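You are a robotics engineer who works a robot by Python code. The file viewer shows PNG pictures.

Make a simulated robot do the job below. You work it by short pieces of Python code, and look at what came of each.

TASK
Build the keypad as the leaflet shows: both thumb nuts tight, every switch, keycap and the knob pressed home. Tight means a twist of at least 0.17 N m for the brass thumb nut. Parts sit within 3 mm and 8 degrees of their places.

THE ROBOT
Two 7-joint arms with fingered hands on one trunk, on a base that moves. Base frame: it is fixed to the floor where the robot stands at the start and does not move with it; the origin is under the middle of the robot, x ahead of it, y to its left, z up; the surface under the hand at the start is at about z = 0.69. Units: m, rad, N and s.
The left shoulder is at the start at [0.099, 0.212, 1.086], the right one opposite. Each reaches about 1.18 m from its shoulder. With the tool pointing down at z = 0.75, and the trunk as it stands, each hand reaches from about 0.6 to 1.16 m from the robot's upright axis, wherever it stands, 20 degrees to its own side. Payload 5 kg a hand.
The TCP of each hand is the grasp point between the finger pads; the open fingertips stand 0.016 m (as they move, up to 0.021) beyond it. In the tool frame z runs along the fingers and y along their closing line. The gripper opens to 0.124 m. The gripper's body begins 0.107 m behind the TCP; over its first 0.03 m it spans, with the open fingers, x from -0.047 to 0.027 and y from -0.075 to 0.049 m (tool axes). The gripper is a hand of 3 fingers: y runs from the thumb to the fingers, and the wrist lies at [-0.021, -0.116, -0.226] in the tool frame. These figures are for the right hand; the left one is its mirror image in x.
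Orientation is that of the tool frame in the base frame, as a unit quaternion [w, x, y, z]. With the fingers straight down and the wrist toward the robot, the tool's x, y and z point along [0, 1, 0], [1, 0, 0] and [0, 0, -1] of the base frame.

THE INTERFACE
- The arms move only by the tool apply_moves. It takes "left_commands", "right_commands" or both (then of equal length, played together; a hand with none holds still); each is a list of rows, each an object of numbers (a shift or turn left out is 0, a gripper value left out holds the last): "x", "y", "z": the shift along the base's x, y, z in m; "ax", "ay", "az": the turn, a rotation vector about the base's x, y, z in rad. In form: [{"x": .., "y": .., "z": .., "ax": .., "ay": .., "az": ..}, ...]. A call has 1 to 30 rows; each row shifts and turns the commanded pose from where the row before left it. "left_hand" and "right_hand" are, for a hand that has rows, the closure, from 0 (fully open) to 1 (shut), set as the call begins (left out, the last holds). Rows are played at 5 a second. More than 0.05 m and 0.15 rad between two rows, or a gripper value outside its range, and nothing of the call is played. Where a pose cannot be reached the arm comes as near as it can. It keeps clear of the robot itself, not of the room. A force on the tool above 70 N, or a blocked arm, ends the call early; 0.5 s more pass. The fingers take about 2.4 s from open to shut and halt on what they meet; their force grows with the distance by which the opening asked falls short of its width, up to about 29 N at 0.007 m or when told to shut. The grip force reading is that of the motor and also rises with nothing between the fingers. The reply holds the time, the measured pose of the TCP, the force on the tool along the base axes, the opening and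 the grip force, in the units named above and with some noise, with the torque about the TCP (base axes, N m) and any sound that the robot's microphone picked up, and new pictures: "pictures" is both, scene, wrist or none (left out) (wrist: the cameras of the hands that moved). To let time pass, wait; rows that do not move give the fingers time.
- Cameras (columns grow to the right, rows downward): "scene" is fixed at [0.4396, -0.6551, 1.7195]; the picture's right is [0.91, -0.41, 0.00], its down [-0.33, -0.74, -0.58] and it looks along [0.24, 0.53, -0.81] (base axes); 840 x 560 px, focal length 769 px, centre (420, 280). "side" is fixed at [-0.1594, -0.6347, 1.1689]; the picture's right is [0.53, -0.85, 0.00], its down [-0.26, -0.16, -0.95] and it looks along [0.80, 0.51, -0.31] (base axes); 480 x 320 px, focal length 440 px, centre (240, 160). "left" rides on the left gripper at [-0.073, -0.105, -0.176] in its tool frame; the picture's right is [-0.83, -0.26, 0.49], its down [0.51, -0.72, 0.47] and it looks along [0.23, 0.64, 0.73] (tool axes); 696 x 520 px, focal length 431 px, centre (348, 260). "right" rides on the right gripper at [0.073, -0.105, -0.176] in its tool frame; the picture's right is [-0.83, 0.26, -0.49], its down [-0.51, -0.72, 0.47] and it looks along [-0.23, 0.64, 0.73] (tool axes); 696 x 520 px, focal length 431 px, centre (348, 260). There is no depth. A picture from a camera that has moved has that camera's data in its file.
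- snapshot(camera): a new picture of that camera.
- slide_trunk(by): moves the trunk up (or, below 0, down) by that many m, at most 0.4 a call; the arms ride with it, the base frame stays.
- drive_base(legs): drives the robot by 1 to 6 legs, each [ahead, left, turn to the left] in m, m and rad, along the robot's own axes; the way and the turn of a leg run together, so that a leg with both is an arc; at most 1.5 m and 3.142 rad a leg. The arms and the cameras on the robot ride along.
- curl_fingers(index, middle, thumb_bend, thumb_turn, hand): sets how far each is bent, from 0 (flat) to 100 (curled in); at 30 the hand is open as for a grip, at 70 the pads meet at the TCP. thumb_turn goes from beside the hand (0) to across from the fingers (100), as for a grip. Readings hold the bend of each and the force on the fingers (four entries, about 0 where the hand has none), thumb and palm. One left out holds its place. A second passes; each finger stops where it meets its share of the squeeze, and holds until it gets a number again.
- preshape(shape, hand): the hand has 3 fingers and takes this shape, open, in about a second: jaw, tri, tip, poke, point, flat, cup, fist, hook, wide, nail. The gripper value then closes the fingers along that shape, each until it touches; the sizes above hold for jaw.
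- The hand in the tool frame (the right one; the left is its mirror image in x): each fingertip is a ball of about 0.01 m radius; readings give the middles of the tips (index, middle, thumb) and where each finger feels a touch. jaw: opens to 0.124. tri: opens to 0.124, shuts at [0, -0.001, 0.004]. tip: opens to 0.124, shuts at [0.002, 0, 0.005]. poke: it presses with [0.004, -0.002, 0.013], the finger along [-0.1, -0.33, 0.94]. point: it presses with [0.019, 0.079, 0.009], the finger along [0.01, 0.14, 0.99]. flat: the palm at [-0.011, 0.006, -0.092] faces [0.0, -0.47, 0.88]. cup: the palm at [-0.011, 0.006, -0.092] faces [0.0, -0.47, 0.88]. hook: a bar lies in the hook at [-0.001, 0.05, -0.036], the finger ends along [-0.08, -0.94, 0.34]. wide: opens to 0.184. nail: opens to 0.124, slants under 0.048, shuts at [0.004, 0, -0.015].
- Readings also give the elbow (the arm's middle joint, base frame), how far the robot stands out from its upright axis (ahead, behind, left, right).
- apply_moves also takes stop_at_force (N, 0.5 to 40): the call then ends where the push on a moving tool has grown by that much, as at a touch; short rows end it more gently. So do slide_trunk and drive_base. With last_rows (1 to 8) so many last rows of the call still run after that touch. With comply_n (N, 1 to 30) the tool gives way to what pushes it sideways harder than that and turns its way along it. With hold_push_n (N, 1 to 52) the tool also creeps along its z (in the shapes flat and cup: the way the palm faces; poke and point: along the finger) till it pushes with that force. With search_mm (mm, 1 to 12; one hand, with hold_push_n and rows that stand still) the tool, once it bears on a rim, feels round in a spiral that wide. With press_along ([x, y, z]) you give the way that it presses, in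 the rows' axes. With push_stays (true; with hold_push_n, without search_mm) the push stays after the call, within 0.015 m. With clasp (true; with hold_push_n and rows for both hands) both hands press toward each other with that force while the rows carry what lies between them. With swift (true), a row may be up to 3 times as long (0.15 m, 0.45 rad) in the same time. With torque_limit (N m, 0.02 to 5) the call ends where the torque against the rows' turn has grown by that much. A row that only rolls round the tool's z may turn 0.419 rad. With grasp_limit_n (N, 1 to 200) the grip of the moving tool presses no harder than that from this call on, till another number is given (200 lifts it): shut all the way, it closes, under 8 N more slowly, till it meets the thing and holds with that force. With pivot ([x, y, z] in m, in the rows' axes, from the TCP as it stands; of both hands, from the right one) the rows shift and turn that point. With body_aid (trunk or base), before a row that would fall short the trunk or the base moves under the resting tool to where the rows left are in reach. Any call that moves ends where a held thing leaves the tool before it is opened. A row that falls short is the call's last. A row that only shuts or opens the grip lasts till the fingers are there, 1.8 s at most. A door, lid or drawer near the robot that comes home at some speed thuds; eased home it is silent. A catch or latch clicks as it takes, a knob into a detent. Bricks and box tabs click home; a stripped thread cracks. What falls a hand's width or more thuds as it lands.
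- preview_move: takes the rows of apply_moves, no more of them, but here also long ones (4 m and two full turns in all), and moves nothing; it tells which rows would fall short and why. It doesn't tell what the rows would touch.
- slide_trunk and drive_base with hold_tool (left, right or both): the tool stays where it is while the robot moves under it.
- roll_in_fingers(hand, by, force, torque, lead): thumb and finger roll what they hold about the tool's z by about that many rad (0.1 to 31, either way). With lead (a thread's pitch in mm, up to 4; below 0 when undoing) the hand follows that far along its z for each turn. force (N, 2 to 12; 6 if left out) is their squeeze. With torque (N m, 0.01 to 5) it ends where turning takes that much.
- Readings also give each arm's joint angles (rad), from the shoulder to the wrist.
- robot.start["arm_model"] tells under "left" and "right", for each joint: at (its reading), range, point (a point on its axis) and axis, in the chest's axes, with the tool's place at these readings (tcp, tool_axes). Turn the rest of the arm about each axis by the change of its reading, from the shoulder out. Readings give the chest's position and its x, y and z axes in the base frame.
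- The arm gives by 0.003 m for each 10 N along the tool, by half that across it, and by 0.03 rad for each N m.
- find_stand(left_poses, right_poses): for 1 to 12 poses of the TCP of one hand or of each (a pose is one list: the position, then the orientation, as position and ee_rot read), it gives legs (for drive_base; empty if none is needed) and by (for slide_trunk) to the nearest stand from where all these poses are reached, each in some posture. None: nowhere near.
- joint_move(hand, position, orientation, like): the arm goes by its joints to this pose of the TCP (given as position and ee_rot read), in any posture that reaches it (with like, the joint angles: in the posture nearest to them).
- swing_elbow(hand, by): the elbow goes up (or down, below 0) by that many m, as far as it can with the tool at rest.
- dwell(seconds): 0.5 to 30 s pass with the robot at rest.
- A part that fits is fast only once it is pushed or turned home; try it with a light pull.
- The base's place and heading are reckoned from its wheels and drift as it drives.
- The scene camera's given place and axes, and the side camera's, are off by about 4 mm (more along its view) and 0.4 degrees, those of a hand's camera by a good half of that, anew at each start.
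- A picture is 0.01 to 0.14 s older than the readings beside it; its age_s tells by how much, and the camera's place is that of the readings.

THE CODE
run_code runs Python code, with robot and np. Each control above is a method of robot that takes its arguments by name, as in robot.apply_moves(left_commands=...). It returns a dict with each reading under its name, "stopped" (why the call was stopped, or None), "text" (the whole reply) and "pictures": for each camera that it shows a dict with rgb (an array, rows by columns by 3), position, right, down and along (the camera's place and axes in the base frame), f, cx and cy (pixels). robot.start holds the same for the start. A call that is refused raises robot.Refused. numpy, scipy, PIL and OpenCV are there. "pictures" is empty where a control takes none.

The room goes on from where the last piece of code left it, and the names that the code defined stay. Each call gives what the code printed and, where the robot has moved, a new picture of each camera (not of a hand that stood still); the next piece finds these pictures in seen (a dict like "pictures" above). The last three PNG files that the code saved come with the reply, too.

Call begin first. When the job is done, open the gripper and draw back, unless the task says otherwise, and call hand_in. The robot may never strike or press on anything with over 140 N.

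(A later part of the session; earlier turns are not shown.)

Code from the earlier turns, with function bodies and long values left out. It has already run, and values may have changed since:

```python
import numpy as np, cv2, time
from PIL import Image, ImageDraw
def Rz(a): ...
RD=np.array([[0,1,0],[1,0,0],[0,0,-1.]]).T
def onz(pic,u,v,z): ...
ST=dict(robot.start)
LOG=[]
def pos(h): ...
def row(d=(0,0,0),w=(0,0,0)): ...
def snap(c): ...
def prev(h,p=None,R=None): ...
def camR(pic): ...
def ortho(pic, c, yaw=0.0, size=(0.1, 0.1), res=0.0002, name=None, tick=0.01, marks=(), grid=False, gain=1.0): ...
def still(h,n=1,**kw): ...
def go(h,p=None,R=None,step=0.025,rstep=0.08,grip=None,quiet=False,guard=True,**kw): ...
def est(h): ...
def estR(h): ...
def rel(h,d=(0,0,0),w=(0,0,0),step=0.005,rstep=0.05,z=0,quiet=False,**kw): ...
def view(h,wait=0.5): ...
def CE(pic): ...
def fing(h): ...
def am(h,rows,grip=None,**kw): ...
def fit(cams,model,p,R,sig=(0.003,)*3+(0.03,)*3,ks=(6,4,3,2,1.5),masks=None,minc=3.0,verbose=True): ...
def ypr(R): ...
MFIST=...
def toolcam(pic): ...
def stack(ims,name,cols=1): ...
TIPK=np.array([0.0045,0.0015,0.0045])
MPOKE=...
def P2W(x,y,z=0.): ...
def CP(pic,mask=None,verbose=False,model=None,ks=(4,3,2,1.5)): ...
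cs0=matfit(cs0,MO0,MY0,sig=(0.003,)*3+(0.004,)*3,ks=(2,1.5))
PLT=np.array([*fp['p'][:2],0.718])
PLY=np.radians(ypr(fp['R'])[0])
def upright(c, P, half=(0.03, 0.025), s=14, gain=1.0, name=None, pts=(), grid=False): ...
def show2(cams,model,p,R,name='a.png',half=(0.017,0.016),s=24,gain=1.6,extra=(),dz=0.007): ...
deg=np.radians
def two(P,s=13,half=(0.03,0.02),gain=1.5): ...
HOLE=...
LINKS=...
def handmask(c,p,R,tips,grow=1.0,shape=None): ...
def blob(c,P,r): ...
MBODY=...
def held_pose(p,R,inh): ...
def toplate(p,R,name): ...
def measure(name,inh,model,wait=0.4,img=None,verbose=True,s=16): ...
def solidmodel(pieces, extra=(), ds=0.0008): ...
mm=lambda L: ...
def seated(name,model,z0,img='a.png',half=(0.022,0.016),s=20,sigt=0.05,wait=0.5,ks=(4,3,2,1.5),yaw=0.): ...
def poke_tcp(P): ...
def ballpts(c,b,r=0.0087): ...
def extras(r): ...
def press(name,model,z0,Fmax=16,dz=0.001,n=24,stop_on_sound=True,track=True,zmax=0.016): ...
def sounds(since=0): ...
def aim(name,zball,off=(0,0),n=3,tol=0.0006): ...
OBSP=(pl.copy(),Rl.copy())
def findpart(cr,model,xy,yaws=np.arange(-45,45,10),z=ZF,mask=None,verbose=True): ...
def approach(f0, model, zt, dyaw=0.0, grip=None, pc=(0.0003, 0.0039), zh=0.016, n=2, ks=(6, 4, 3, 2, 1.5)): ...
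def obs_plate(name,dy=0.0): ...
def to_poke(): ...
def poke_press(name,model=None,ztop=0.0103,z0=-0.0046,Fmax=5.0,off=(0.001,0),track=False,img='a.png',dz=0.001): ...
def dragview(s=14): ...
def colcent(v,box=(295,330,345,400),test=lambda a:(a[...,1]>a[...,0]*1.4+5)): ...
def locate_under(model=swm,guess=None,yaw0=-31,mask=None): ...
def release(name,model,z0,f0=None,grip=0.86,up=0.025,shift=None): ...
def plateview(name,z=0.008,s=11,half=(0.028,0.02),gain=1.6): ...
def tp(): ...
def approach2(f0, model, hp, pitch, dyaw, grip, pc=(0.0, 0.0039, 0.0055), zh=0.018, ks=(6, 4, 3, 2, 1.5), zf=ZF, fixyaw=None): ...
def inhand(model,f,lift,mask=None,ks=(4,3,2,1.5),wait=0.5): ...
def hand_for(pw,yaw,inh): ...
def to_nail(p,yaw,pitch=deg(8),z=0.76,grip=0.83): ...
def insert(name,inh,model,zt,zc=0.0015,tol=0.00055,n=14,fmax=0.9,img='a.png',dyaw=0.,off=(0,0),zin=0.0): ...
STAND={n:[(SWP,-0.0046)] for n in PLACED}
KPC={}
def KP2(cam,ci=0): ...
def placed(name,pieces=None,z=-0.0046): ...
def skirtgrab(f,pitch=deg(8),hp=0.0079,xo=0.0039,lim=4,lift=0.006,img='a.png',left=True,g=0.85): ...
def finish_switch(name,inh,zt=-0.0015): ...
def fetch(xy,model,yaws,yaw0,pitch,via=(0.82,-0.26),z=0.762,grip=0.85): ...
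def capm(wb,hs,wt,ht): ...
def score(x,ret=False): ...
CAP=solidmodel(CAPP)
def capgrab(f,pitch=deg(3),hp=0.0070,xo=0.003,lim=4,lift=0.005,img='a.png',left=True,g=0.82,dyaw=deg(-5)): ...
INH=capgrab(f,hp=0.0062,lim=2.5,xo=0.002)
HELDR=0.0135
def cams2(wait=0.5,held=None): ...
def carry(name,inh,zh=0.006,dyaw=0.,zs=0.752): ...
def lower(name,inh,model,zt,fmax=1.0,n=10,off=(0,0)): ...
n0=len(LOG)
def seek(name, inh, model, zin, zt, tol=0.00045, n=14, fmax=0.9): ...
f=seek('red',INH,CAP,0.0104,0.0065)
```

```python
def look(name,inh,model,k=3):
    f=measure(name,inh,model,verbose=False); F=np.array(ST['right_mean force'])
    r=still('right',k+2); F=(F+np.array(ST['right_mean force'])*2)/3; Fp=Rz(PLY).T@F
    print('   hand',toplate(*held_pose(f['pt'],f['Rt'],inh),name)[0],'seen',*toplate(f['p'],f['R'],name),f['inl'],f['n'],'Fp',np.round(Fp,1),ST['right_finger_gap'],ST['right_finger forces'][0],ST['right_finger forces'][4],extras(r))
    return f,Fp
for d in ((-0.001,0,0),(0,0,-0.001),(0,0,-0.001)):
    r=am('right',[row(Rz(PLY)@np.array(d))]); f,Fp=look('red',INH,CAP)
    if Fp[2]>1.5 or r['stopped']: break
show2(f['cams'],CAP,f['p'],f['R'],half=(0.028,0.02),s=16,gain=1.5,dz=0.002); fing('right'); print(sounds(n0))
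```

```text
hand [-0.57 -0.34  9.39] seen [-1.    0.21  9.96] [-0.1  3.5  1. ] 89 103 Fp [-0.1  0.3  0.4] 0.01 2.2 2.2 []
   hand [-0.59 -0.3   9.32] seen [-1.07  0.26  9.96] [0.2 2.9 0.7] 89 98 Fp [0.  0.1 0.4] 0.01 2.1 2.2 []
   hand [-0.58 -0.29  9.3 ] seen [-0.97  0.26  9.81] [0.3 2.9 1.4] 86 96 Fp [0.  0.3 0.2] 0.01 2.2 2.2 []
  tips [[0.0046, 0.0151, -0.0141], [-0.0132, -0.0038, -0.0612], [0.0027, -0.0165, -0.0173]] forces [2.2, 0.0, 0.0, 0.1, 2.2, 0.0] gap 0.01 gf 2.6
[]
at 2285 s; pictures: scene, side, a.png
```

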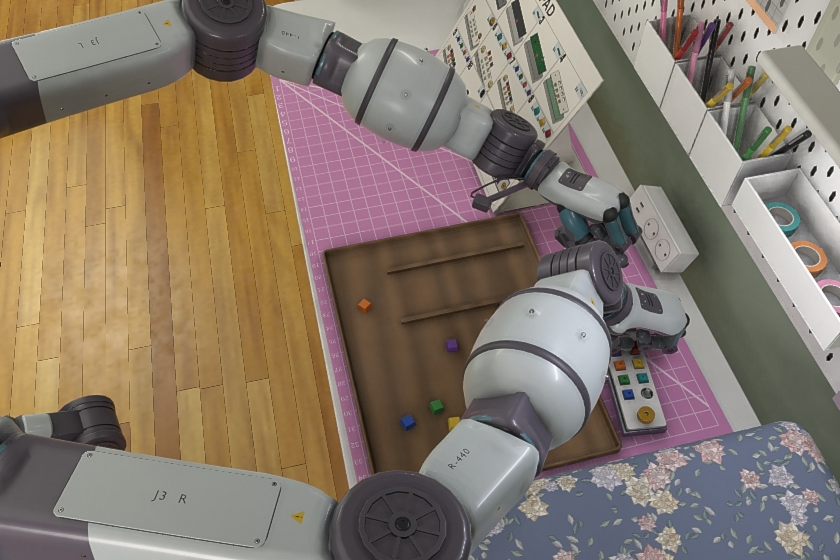

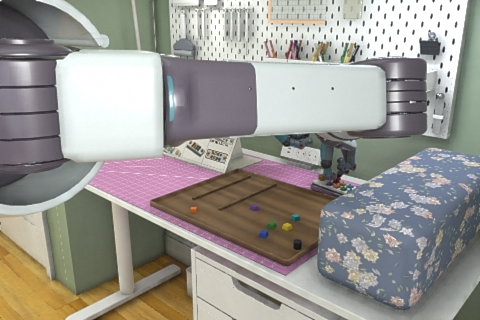

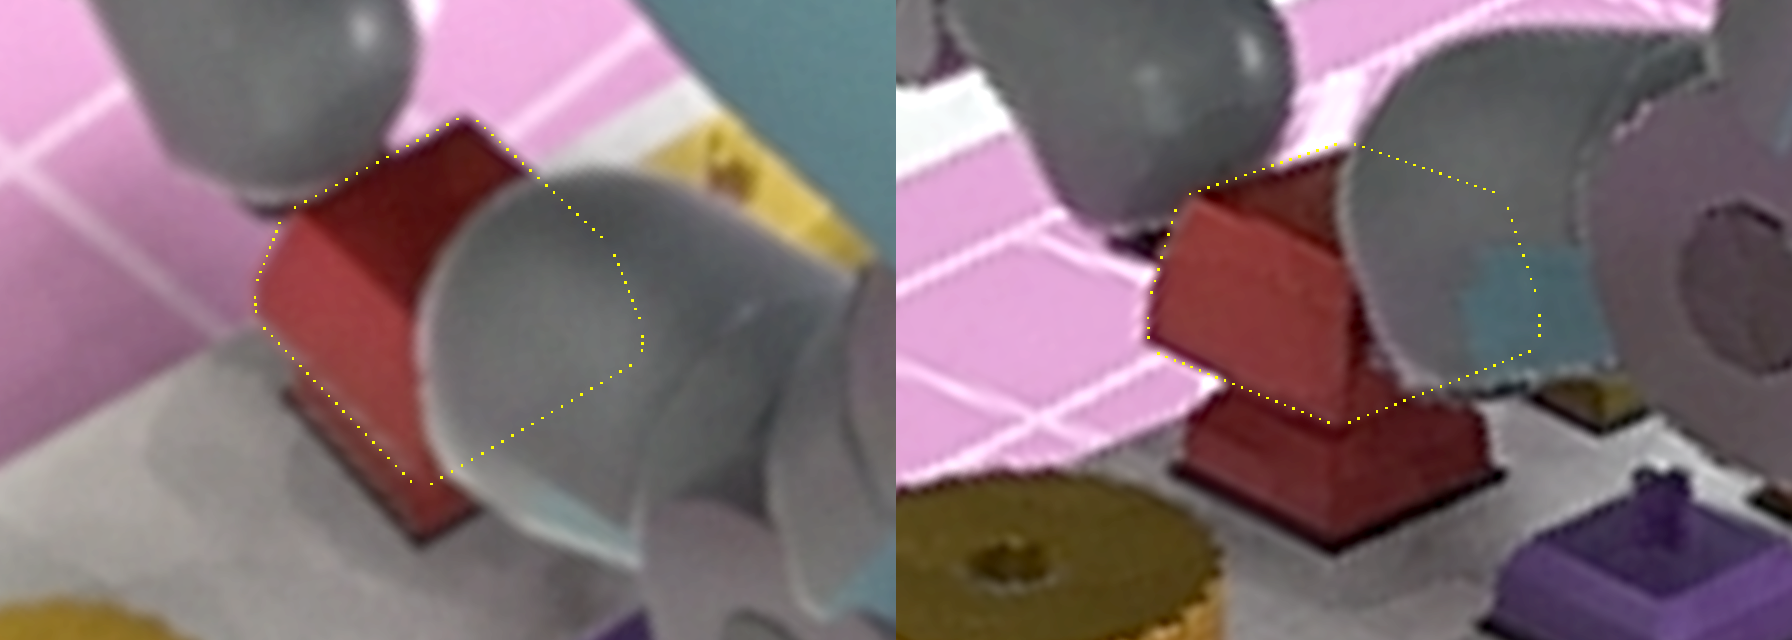

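```python
for t in LOG[-10:]:
    t=t['text'] if isinstance(t,dict) else t
    L=[l for l in t.split('\n') if l.startswith(('time_s','right_position','right_wrist_force','right_mean','stopped','right hand'))]; print(L)
print(est('right'),pos('right'))
r=am('right',[row((0,0,-0.001))]); print(r['text'][-900:])
f=measure('red',INH,CAP); print(est('right'),pos('right'))
```

```text
['time_s: 2278.9', 'right_position: [0.9766, -0.2487, 0.7277]', 'right_wrist_force: [-1.8, -0.3, 0.7]', 'right_mean force: [-0.78, 0.25, 1.19]']
['time_s: 2279.4', 'right_position: [0.9757, -0.2491, 0.7261]', 'right_wrist_force: [0.2, -0.6, 0.7]']
['time_s: 2279.9', 'right_position: [0.9757, -0.2491, 0.7261]', 'right_wrist_force: [-0.6, 0.0, 0.0]', 'right_mean force: [0.44, -0.06, 0.32]']
['time_s: 2281.0', 'right_position: [0.9757, -0.249, 0.7261]', 'right_wrist_force: [-0.1, 0.3, 1.2]', 'right_mean force: [-0.19, 0.47, 0.48]']
['time_s: 2281.3', 'right_position: [0.9757, -0.249, 0.7261]', 'right_wrist_force: [-0.7, 0.4, -0.1]']
['time_s: 2281.8', 'right_position: [0.9757, -0.249, 0.7261]', 'right_wrist_force: [0.7, -0.6, 1.5]', 'right_mean force: [0.29, 0.14, 0.43]']
['time_s: 2282.9', 'right_position: [0.9757, -0.249, 0.7261]', 'right_wrist_force: [0.2, -0.6, 0.5]', 'right_mean force: [-0.06, 0.13, 0.33]']
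['time_s: 2283.2', 'right_position: [0.9757, -0.249, 0.7261]', 'right_wrist_force: [-0.9, -0.3, -0.1]']
['time_s: 2283.7', 'right_position: [0.9757, -0.249, 0.7261]', 'right_wrist_force: [-0.3, 0.4, 1.2]', 'right_mean force: [-0.09, 0.29, 0.34]']
['time_s: 2284.8', 'right_position: [0.9757, -0.249, 0.7261]', 'right_wrist_force: [0.4, -0.1, 1.4]', 'right_mean force: [0.21, 0.23, 0.08]']
[ 0.9757 -0.2495  0.7255] [ 0.9757 -0.249   0.7261]
position: [0.9758, -0.25, 0.7262]
right_ee_rot: [0.021, 0.822, 0.568, 0.014]
right_wrist_force: [0.0, 0.7, 0.3]
right_ft_torque: [0.01, -0.01, -0.02]
right_finger_gap: 0.01
right_grasp_force: 2.5
right_shape: nail
right_bend: [74.0, 96.0, 50.0, 100.0]
right_finger forces: [1.9, 0.0, 0.0, 0.0, 2.1, 0.0]
right_fingertips: [[0.0046, 0.0151, -0.0141], [-0.0132, -0.0038, -0.0612], [0.0027, -0.0165, -0.0173]]
right_touch: [[-0.0009, 0.0078, -0.0057], -, [-0.0021, -0.009, -0.007]]
right_joint angles: [2.147, 0.653, -1.777, 1.354, 0.878, -1.063, 1.335]
right_elbow: [0.5014, -0.4724, 1.0524]
right joints allow a turn about the tool's z of: [1.222, -1.92]
trunk travel left (down, up): [-0.273, 0.291]
robot x, y, heading: [0.0008, -0.0003, 0.001]
stands out: [1.044, 0.298, 0.411, 0.563]
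chest position: [0.083, 0.0, 1.0933]
chest axes: [[0.8056, 0.0, -0.5925], [0.0, 1.0, 0.0], [0.5925, 0.0, 0.8056]]
  by hand [-0.61 -0.22  8.39] [-0.4  2.7 -1.3] | seen [-0.93  0.46  8.87] [0.5 1.  1.4] inl 84 97 plate inl [173, 364] F [0.08, 0.64, -0.28]
[ 0.9757 -0.2496  0.7249] [ 0.9758 -0.25    0.7262]
at 2286 s; pictures: scene, side
```

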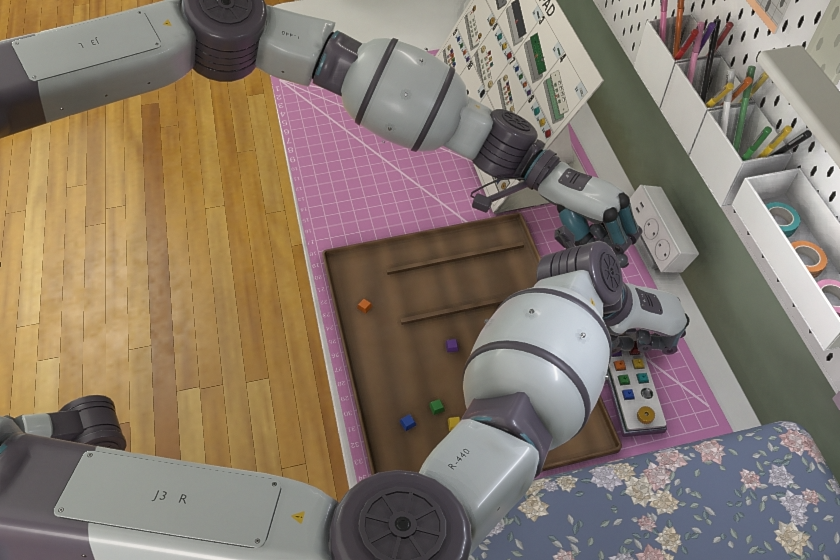

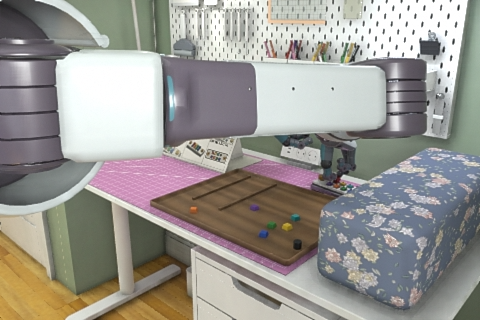

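```python
f=lower('red',INH,CAP,0.0035,fmax=1.0,n=7)
show2(f['cams'],CAP,f['p'],f['R'],half=(0.028,0.02),s=16,gain=1.5,dz=0.002); fing('right'); print(sounds(n0))
```

```text
hand [-0.66 -0.14  7.63] seen [-0.88  0.47  7.93] [-0.2  2.   1.2] 73 100 F [0.1 0.1 0.6] 0.0103 2.0 2.2 []
   hand [-0.71  0.01  7.31] seen [-1.07  0.66  7.84] [-0.2  1.9 -0.2] 85 96 F [0.1 0.6 2.6] 0.0106 3.2 3.2 []
  tips [[0.0046, 0.0151, -0.0141], [-0.0132, -0.0038, -0.0612], [0.0027, -0.0165, -0.0173]] forces [3.2, 0.0, 0.1, 0.1, 3.2, 0.0] gap 0.0106 gf 2.7
[]
at 2288 s; pictures: scene, side, a.png
```

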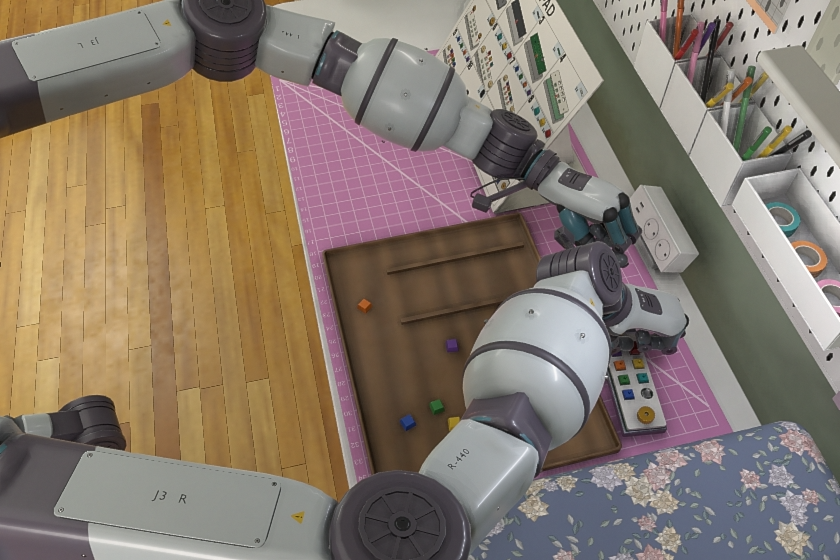

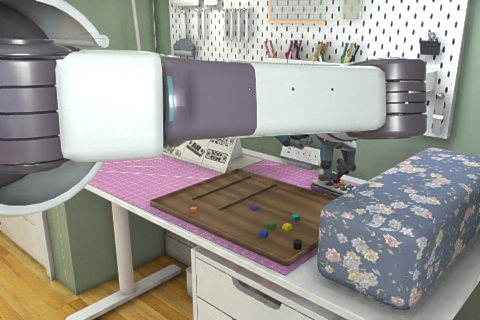

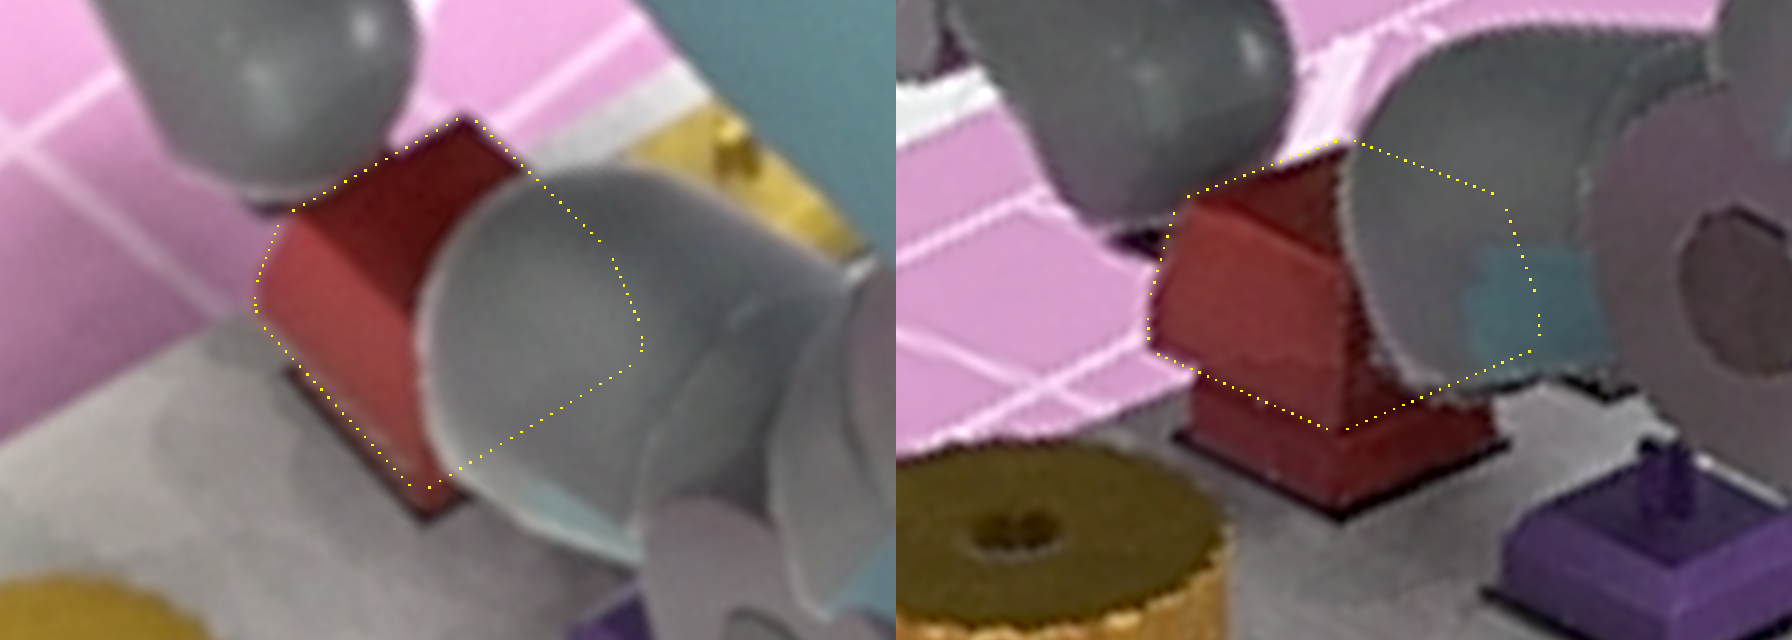

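```python
r=still('right',4,grip=0.83); print(ST['right_finger_gap'],ST['right_mean force'],ST['right_finger forces'],extras(r))
rel('right',(0,0,0.03),step=0.003,quiet=True)
def seated(name,model,z0,img='a.png',half=(0.022,0.016),s=20,sigt=0.05,wait=0.5,ks=(4,3,2,1.5),yaw=0.,dz=0.009):
    P=P2W(*HOLE[name],z0)
    cams,masks,pt,Rt=cams2(wait,P+[0,0,0.002])
    f=fit(cams,model,P,Rz(PLY+yaw),sig=(0.0007,0.0007,0.002,sigt,sigt,0.08),masks=masks,ks=ks,verbose=False)
    print(' ',name,'sits at',*toplate(f['p'],f['R'],name),'inl',f['inl'],f['n'],'plate',[c['inl'] for c in cams],np.round(cams[1]['pf'][:2]*1000,1))
    if img: show2(cams,model,f['p'],f['R'],name=img,half=half,s=s,gain=1.5,dz=dz if z0<0 else 0.002)
    f['cams']=cams; f['pt']=pt; f['Rt']=Rt; return f
g=seated('red',CAP,0.0072); print(sounds(n0))
```

```text
0.0208 [0.13, 0.15, 0.79] [0.0, 0.0, 0.1, 0.0, 0.0, 0.0] []
  red sits at [-0.57  0.45  7.14] [1.7 1.6 0.9] inl 151 164 plate [191, 491] [-0.3  0.6]
[]
at 2292 s; pictures: scene, right, side, a.png
```

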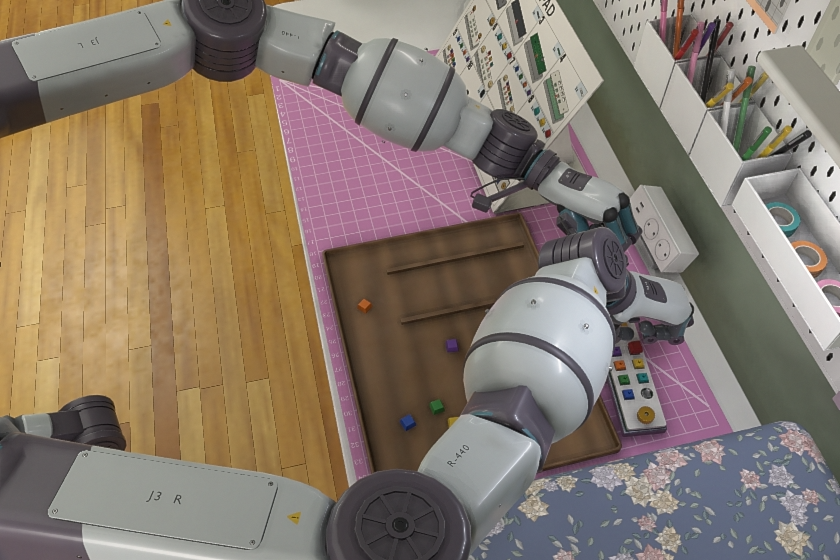

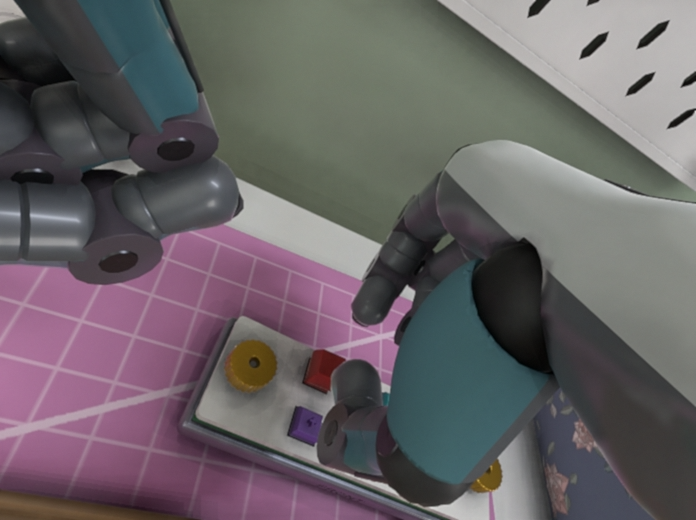

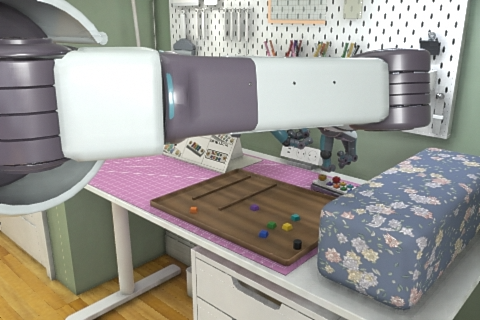

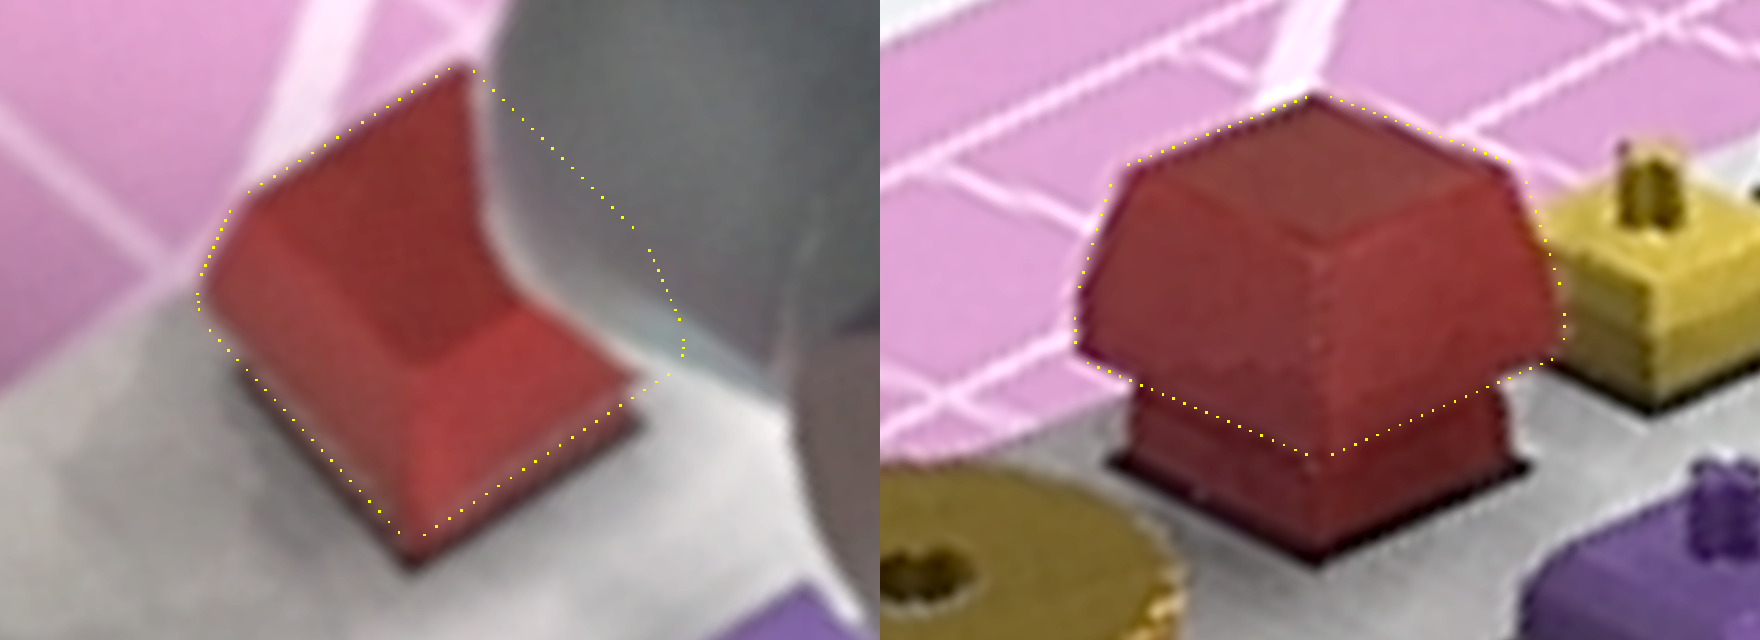

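```python
HELDR=0.014
g=poke_press('red',CAP,ztop=0.0171,z0=0.0069,Fmax=7,off=(0.0,0),track=True)
```

```text
ball [ 3.04 -2.03 31.65] [290, 452]
  ball [-0.59 -0.52 28.04] [249, 458]
  ball [-0.58 -0.48 28.13] [254, 456]
  -1.1 F [0.4 0.1 0.1] part z 6.92 inl 67/72 plate [-0.2  0.6 -0.2 -0.8  0.7  4.9] []
  -2.0 F [0.1 0.1 0.2] part z 6.86 inl 68/72 plate [-0.2  0.7 -0.2 -0.9  0.7  4.9] []
  -2.7 F [0.6 0.1 2. ] part z 6.75 inl 67/72 plate [-0.2  0.6 -0.3 -1.   0.5  5. ] []
  -3.2 F [1.  0.  4.8] part z 6.57 inl 70/72 plate [-0.2  0.6 -0.3 -1.   0.5  4.9] []
  -4.4 F [0.2 0.1 1.8] part z 6.49 inl 20/70 plate [-0.2  0.6 -0.2 -1.4  0.6  5. ] [('heard', 'pop')]
  red sits at [-0.16  0.5   7.36] [ 0.8 -2.   1.2] inl 78 177 plate [311, 495] [-0.3  0.8]
  [('time_s: 2307.6', 'heard: pop')]
at 2311 s; pictures: scene, right, side, a.png
```

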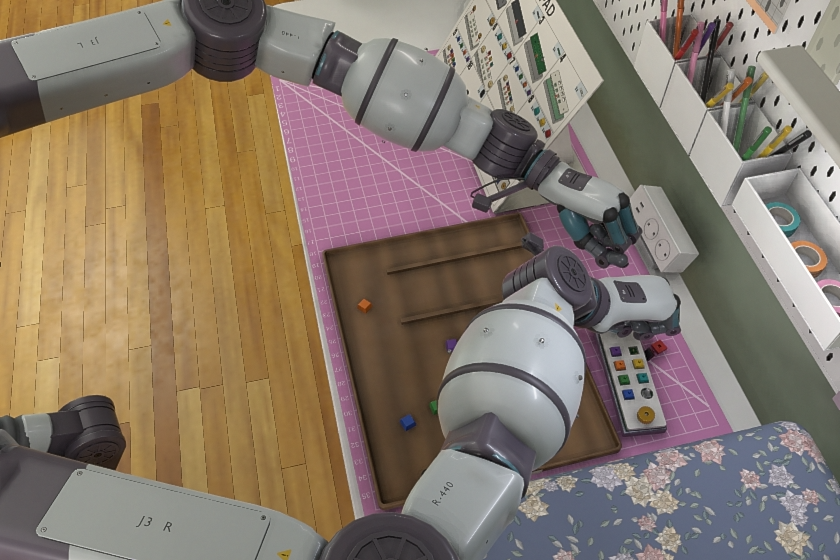

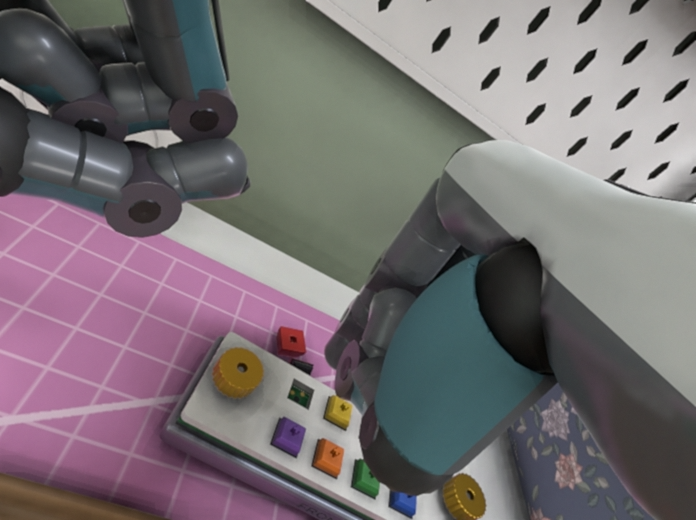

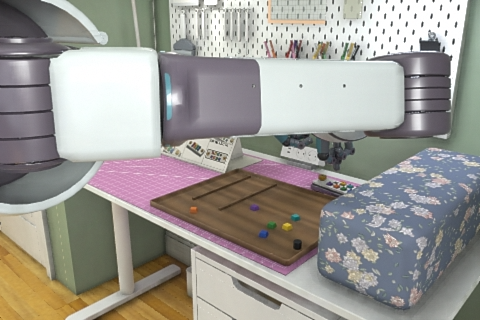

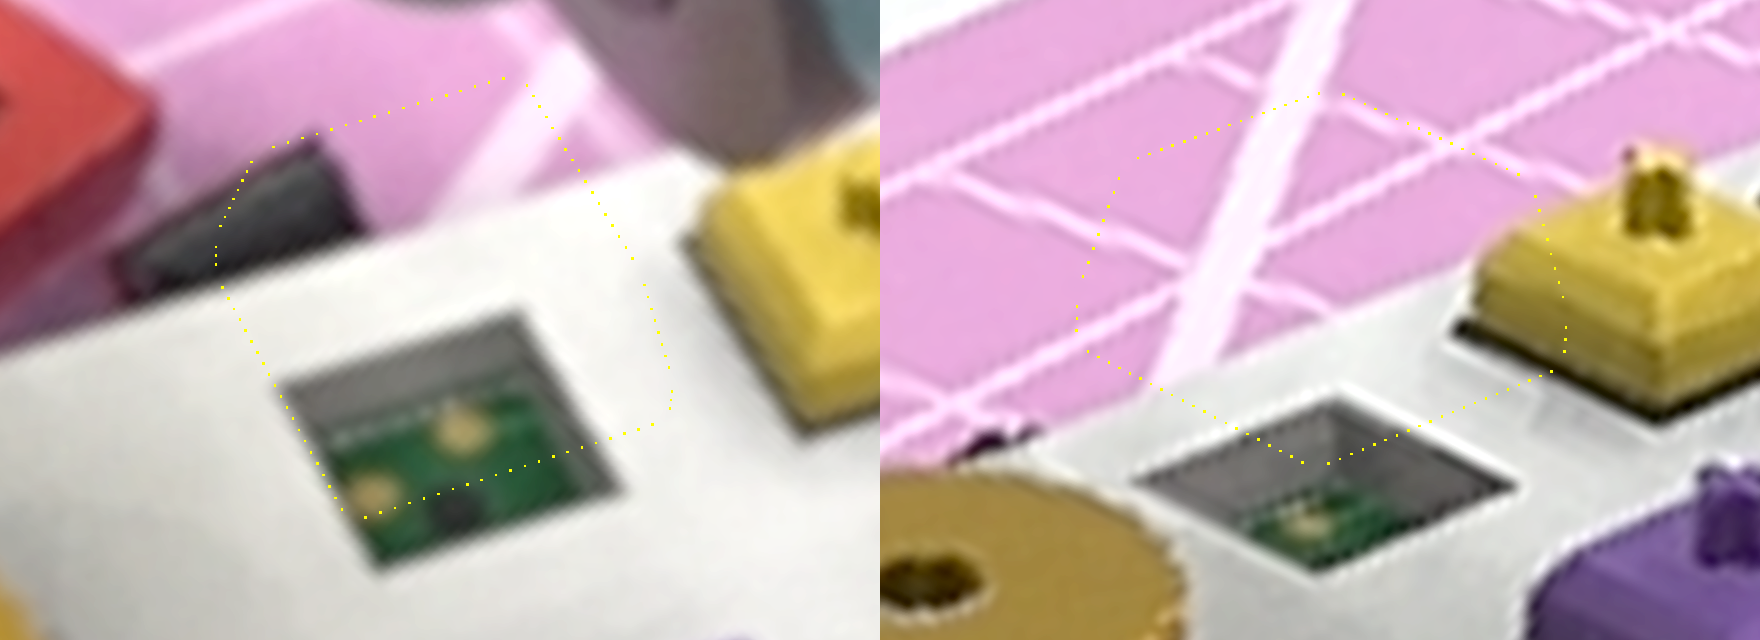

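```python
for t in LOG[-12:]:
    t=t['text'] if isinstance(t,dict) else t
    print([l for l in t.split('\n') if l.startswith(('time_s','right_position','right_wrist_force','right_mean','stopped','heard','right_touch','right_finger forces','right_fingertips','right_ft'))])
STAND.pop('red'); KPC.clear()
rel('right',(0,0,0.02),step=0.008,quiet=True)
vr=view('right'); cr=CP(vr,mask=MPOKE); vl=view('left',0)
q=onz(cr,291,341,0.70); print(q)
cs=dict(cs0); cs['rgb']=snap('scene')['rgb']; cs.pop('_r',None)
Pb=P2W(0.05,0.04,-0.02)
stack([upright(cr,Pb,(0.04,0.03),11,1.3)['im'],upright(cs,Pb,(0.04,0.03),11,1.3)['im']],'a.png',2)
Image.fromarray(vl['rgb']).save('b.png')
```

```text
['time_s: 2299.2', 'right_position: [0.9699, -0.2503, 0.7522]', 'right_wrist_force: [-0.4, -0.3, -0.6]', 'right_mean force: [0.27, 0.06, -0.17]', 'right_ft_torque: [0.0, 0.0, 0.01]', 'right_finger forces: [0.0, 0.1, 0.1, 0.1, 0.0, 0.0]', 'right_fingertips: [[0.0043, 0.0012, 0.0036], [-0.0132, -0.0049, -0.0567], [0.0092, -0.0043, -0.0485]]']
['time_s: 2299.6', 'right_position: [0.9699, -0.2503, 0.7523]', 'right_wrist_force: [-0.6, -0.4, 0.5]', 'right_ft_torque: [-0.01, -0.01, -0.03]', 'right_finger forces: [0.1, 0.0, 0.0, 0.0, 0.0, 0.0]', 'right_fingertips: [[0.0043, 0.0012, 0.0036], [-0.0132, -0.0049, -0.0567], [0.0092, -0.0043, -0.0485]]']
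['time_s: 2300.1', 'right_position: [0.9699, -0.2502, 0.7523]', 'right_wrist_force: [-0.4, -0.6, -1.1]', 'right_mean force: [-0.49, -0.16, 0.19]', 'right_ft_torque: [-0.01, -0.04, 0.01]', 'right_finger forces: [0.0, 0.1, 0.0, 0.1, 0.0, 0.0]', 'right_fingertips: [[0.0043, 0.0012, 0.0036], [-0.0132, -0.0049, -0.0567], [0.0092, -0.0043, -0.0485]]']
['time_s: 2300.8', 'right_position: [0.9713, -0.2494, 0.7505]', 'right_wrist_force: [0.6, 1.1, 0.3]', 'right_ft_torque: [-0.01, -0.02, -0.02]', 'right_finger forces: [0.0, 0.0, 0.1, 0.0, 0.1, 0.0]', 'right_fingertips: [[0.0043, 0.0012, 0.0036], [-0.0132, -0.0049, -0.0567], [0.0092, -0.0043, -0.0485]]']
['time_s: 2301.5', 'right_position: [0.9712, -0.2494, 0.7507]', 'right_wrist_force: [-0.7, -0.1, 0.1]', 'right_mean force: [-0.14, -0.2, -0.2]', 'right_ft_torque: [0.01, 0.0, -0.03]', 'right_finger forces: [0.1, 0.0, 0.1, 0.0, 0.0, 0.0]', 'right_fingertips: [[0.0043, 0.0012, 0.0036], [-0.0132, -0.0049, -0.0567], [0.0092, -0.0043, -0.0485]]']
['time_s: 2302.4', 'right_position: [0.9719, -0.2486, 0.7487]', 'right_wrist_force: [0.3, -0.2, 0.0]', 'right_mean force: [0.26, -0.14, -0.09]', 'right_ft_torque: [0.0, 0.0, -0.02]', 'right_finger forces: [0.1, 0.0, 0.0, 0.0, 0.1, 0.0]', 'right_fingertips: [[0.0043, 0.0012, 0.0036], [-0.0132, -0.0049, -0.0567], [0.0092, -0.0043, -0.0485]]']
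['time_s: 2303.3', 'right_position: [0.9715, -0.2494, 0.7486]', 'right_wrist_force: [-0.1, -0.1, -0.5]', 'right_mean force: [-0.01, -0.09, 0.01]', 'right_ft_torque: [0.01, 0.0, 0.0]', 'right_finger forces: [0.1, 0.0, 0.0, 0.0, 0.0, 0.1]', 'right_fingertips: [[0.0043, 0.0012, 0.0036], [-0.0132, -0.0049, -0.0567], [0.0092, -0.0043, -0.0485]]']
['time_s: 2304.6', 'right_position: [0.9702, -0.2495, 0.7492]', 'right_wrist_force: [0.0, -0.4, 2.2]', 'right_mean force: [0.43, -0.08, 1.78]', 'right_ft_torque: [0.0, -0.05, -0.02]', 'right_finger forces: [2.4, 0.0, 0.0, 0.1, 0.0, 0.0]', 'right_fingertips: [[0.0055, 0.0002, 0.0038], [-0.0132, -0.0049, -0.0567], [0.0092, -0.0037, -0.0502]]', 'right_touch: [[0.0083, 0.0045, 0.0155], -, -]']
['time_s: 2305.9', 'right_position: [0.9703, -0.249, 0.7491]', 'right_wrist_force: [1.3, -0.3, 4.2]', 'right_mean force: [0.82, -0.16, 4.63]', 'right_ft_torque: [0.02, -0.07, -0.05]', 'right_finger forces: [5.0, 0.0, 0.0, 0.0, 0.0, 0.1]', 'right_fingertips: [[0.0047, -0.0006, 0.0037], [-0.0132, -0.0049, -0.0567], [0.0092, -0.0037, -0.0502]]', 'right_touch: [[0.0086, 0.0019, 0.0153], -, -]']
['time_s: 2307.6', 'right_position: [0.9706, -0.2493, 0.7453]', 'right_wrist_force: [-0.3, 0.6, 2.3]', 'right_mean force: [0.11, -0.11, 1.58]', 'right_ft_torque: [0.06, -0.02, 0.06]', 'right_finger forces: [2.2, 0.1, 0.0, 0.0, 0.1, 0.0]', 'right_fingertips: [[0.0052, 0.0005, 0.0049], [-0.0132, -0.0049, -0.0567], [0.0092, -0.0037, -0.0502]]', 'right_touch: [[0.0077, 0.0047, 0.0152], -, -]', 'heard: pop']
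['time_s: 2310.5', 'right_position: [0.9709, -0.2489, 0.7667]', 'right_wrist_force: [-0.7, -0.4, 0.1]', 'right_ft_torque: [0.03, 0.0, -0.02]', 'right_finger forces: [0.0, 0.0, 0.0, 0.1, 0.0, 0.0]', 'right_fingertips: [[0.0041, 0.0009, 0.0038], [-0.0132, -0.0049, -0.0567], [0.0092, -0.0037, -0.0502]]']
['time_s: 2311.0', 'right_position: [0.9709, -0.2489, 0.7667]', 'right_wrist_force: [-0.1, 0.3, 0.2]', 'right_mean force: [-0.07, -0.08, 0.09]', 'right_ft_torque: [-0.02, 0.04, 0.01]', 'right_finger forces: [0.0, 0.1, 0.1, 0.0, 0.0, 0.0]', 'right_fingertips: [[0.0041, 0.0009, 0.0038], [-0.0132, -0.0049, -0.0567], [0.0092, -0.0037, -0.0502]]']
[ 1.0402 -0.2626  0.7   ]
at 2312 s; pictures: scene, right, side, a.png, b.png
```

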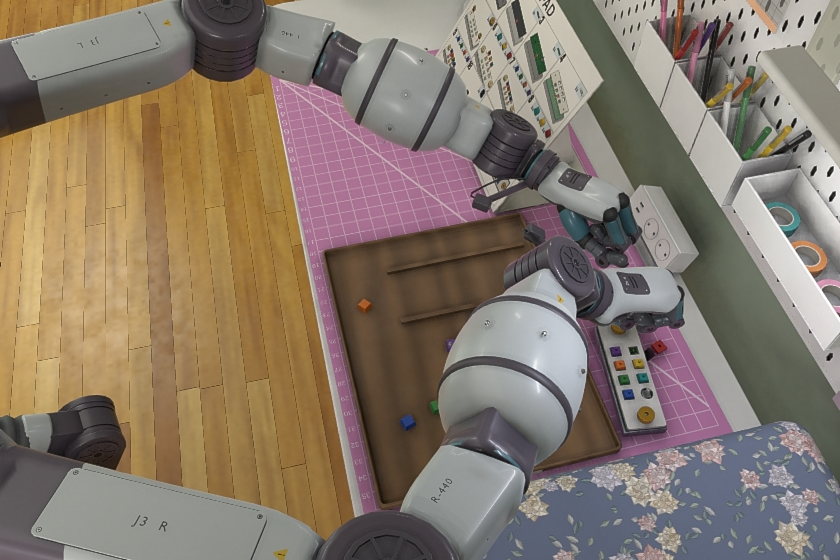

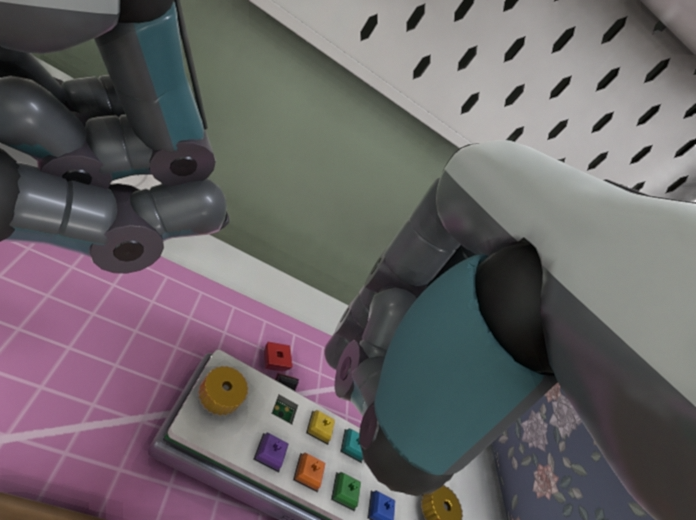

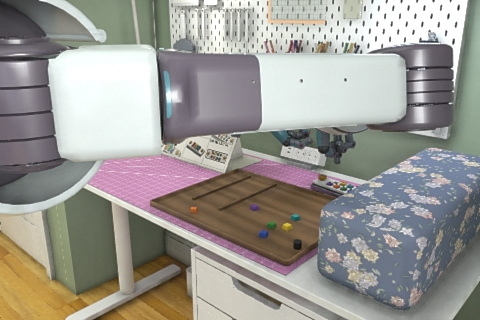

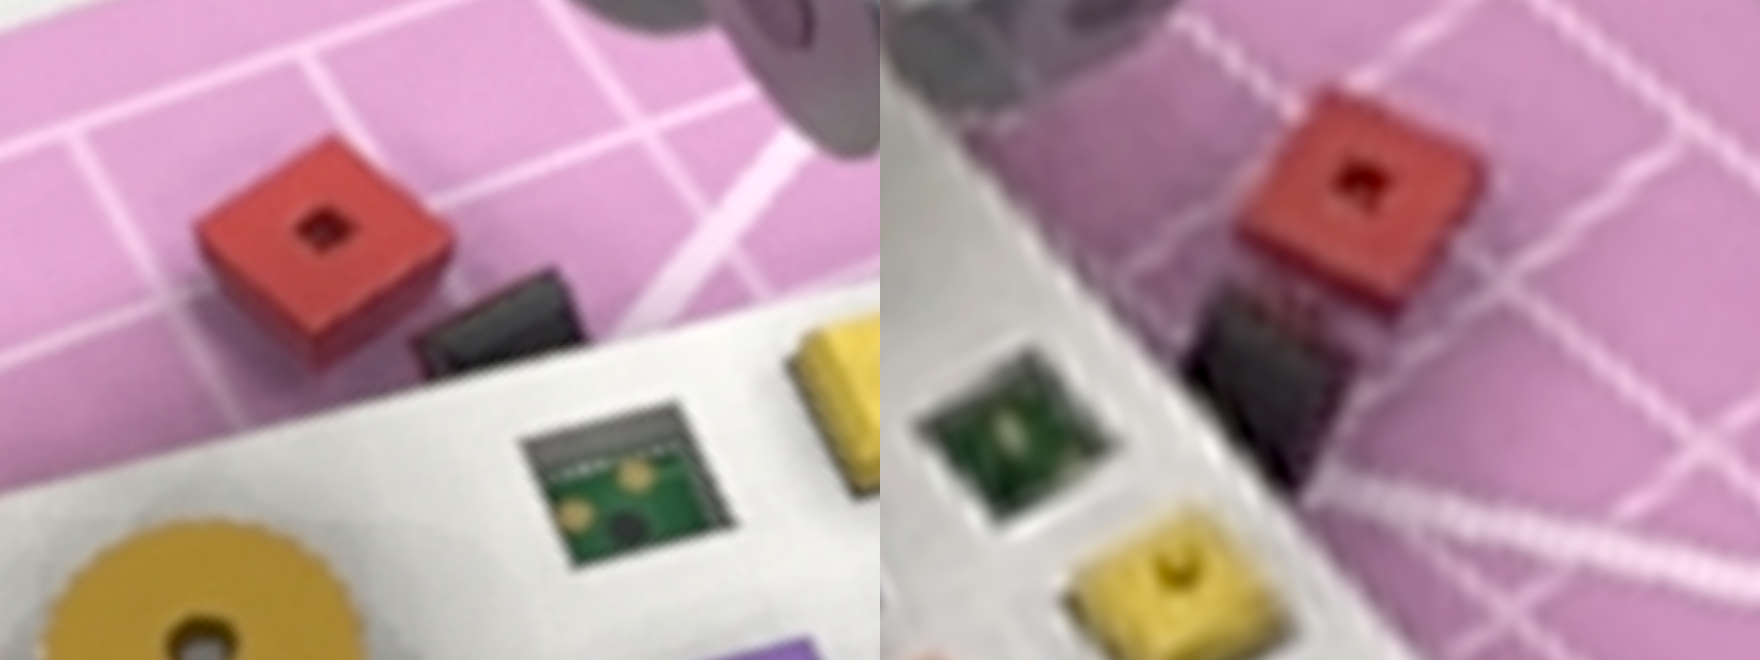

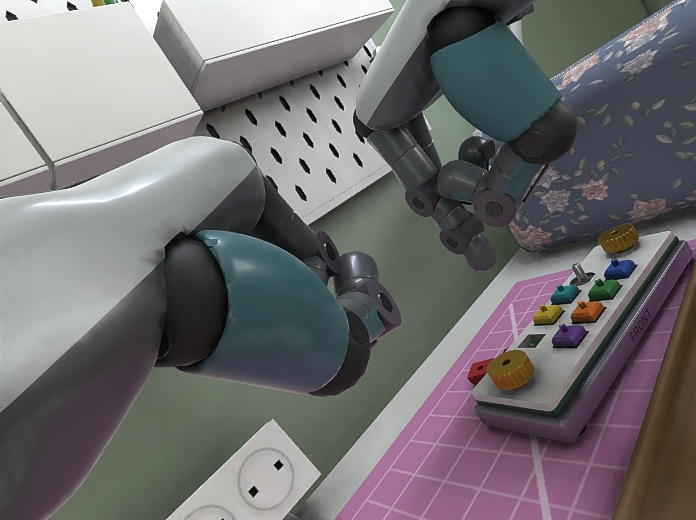

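```python
ZM=0.6925   # mat in the plate-referenced frame
CAPU=solidmodel([('d',mm([(0,14.2),(7.2,17.3),(10.2,17.3)]),True)])
q=onz(cr,279,356,ZM+0.008); fc=findpart(cr,CAPU,q,np.arange(-45,45,10),z=ZM)
print('cap in plate frame',np.round(Rz(PLY).T@(fc['p']-PLT)*1000,1),ypr(fc['R'])[0]-np.degrees(PLY))
go('left',OBSP[0]+[-0.06,0.09,0],OBSP[1],step=0.02)
R=Rz(deg(-55))@RD; prev('right',np.array([1.0,-0.325,0.752]),R)
for c in ('scene','side'): print(c)
print(ST['right_elbow'],ST['left_elbow'])
```

```text
part [ 1.0249 -0.2523  0.6925] yaw 6.5 inl 98 98
cap in plate frame [ 61.5  47.5 -25.5] 24.897968708293867
L t=2314.1 p=[ 0.9485 -0.0508  0.7948] est=[ 0.9485 -0.0516  0.7948] F=[0.5, 0.2, -0.9] T=[0.01, -0.04, 0.03] gap=0.0000 gf=0.2 elz=1.04 eR=[0.005, -0.003, 0.004]
every row is in reach
right fingertips at the last pose, as now bent (base frame): [[1.004, -0.324, 0.748], [0.987, -0.329, 0.808], [1.005, -0.317, 0.802]]
scene
side
[0.475, -0.5069, 1.0736] [0.5256, 0.428, 1.0352]
at 2314 s; pictures: scene, left, side
```

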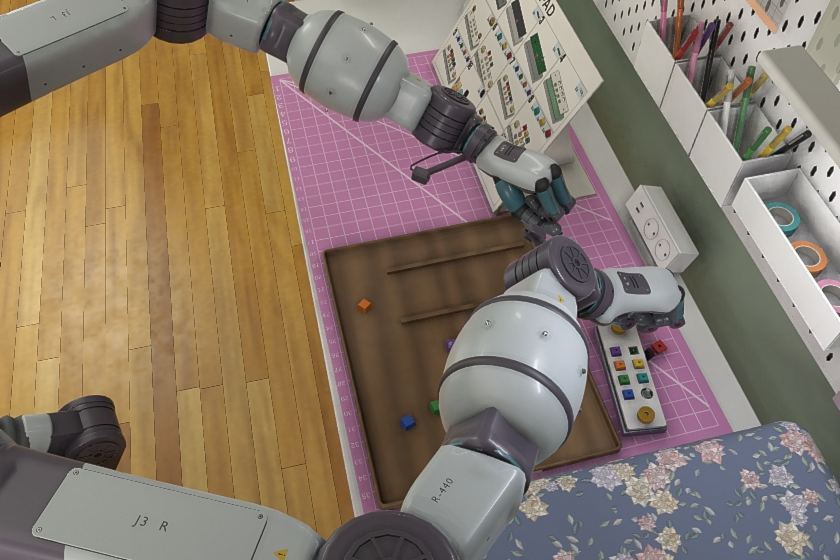

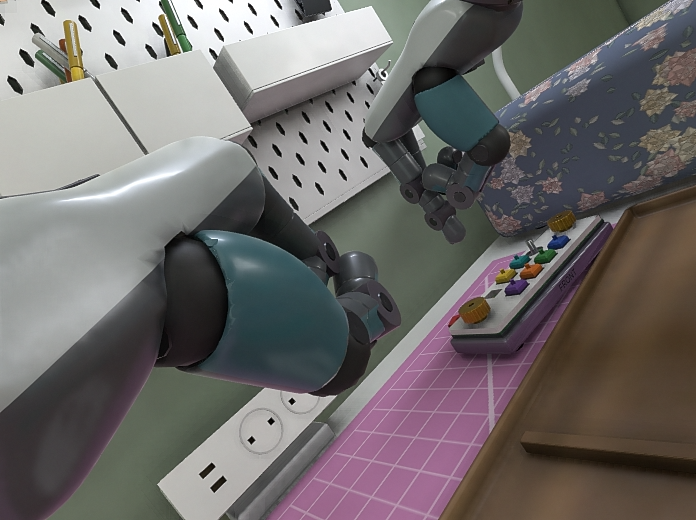

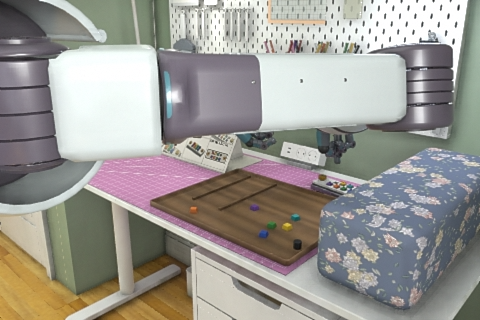

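```python
go('right',(0.975,-0.30,0.765),R,step=0.012,rstep=0.05,stop_at_force=3)
go('right',(1.0,-0.325,0.752),R,step=0.008,stop_at_force=2.5)
vr=view('right'); cr=CP(vr,mask=MPOKE,verbose=True); print(cr['position'])
Pb=P2W(0.05,0.04,-0.02)
i1=upright(cr,Pb,(0.03,0.025),16,1.3)['im']
i2=ortho(cr,P2W(0.05,0.04,-0.018),yaw=PLY,size=(0.06,0.05),res=0.0000625,tick=0.005,gain=1.3,grid=True)
stack([i1,i2],'a.png',2)
```

```text
R t=2318.1 p=[ 0.9767 -0.2995  0.7626] est=[ 0.9758 -0.3     0.7642] F=[-0.1, -0.2, -0.2] T=[0.01, -0.02, 0.0] gap=0.0000 gf=0.1 elz=1.06 eR=[0.001, 0.003, 0.009]
R t=2320.0 p=[ 1.0006 -0.3256  0.7514] est=[ 1.0002 -0.3252  0.7518] F=[0.6, 0.6, -0.1] T=[0.03, 0.02, -0.02] gap=0.0000 gf=0.0 elz=1.05 eR=[0.001, 0.004, -0.003]
  fit p [ 0.9516 -0.2778  0.7184] ypr [-18.19  -0.    -0.  ] dx [ 0.   0.2  0.4 -0.  -0.1  3.1] inl 187/238 med 0.19 sd [0.07 0.14 0.34 1.89 1.93 1.08]
[ 1.0039 -0.1999  0.9289]
at 2321 s; pictures: scene, right, side, a.png
```

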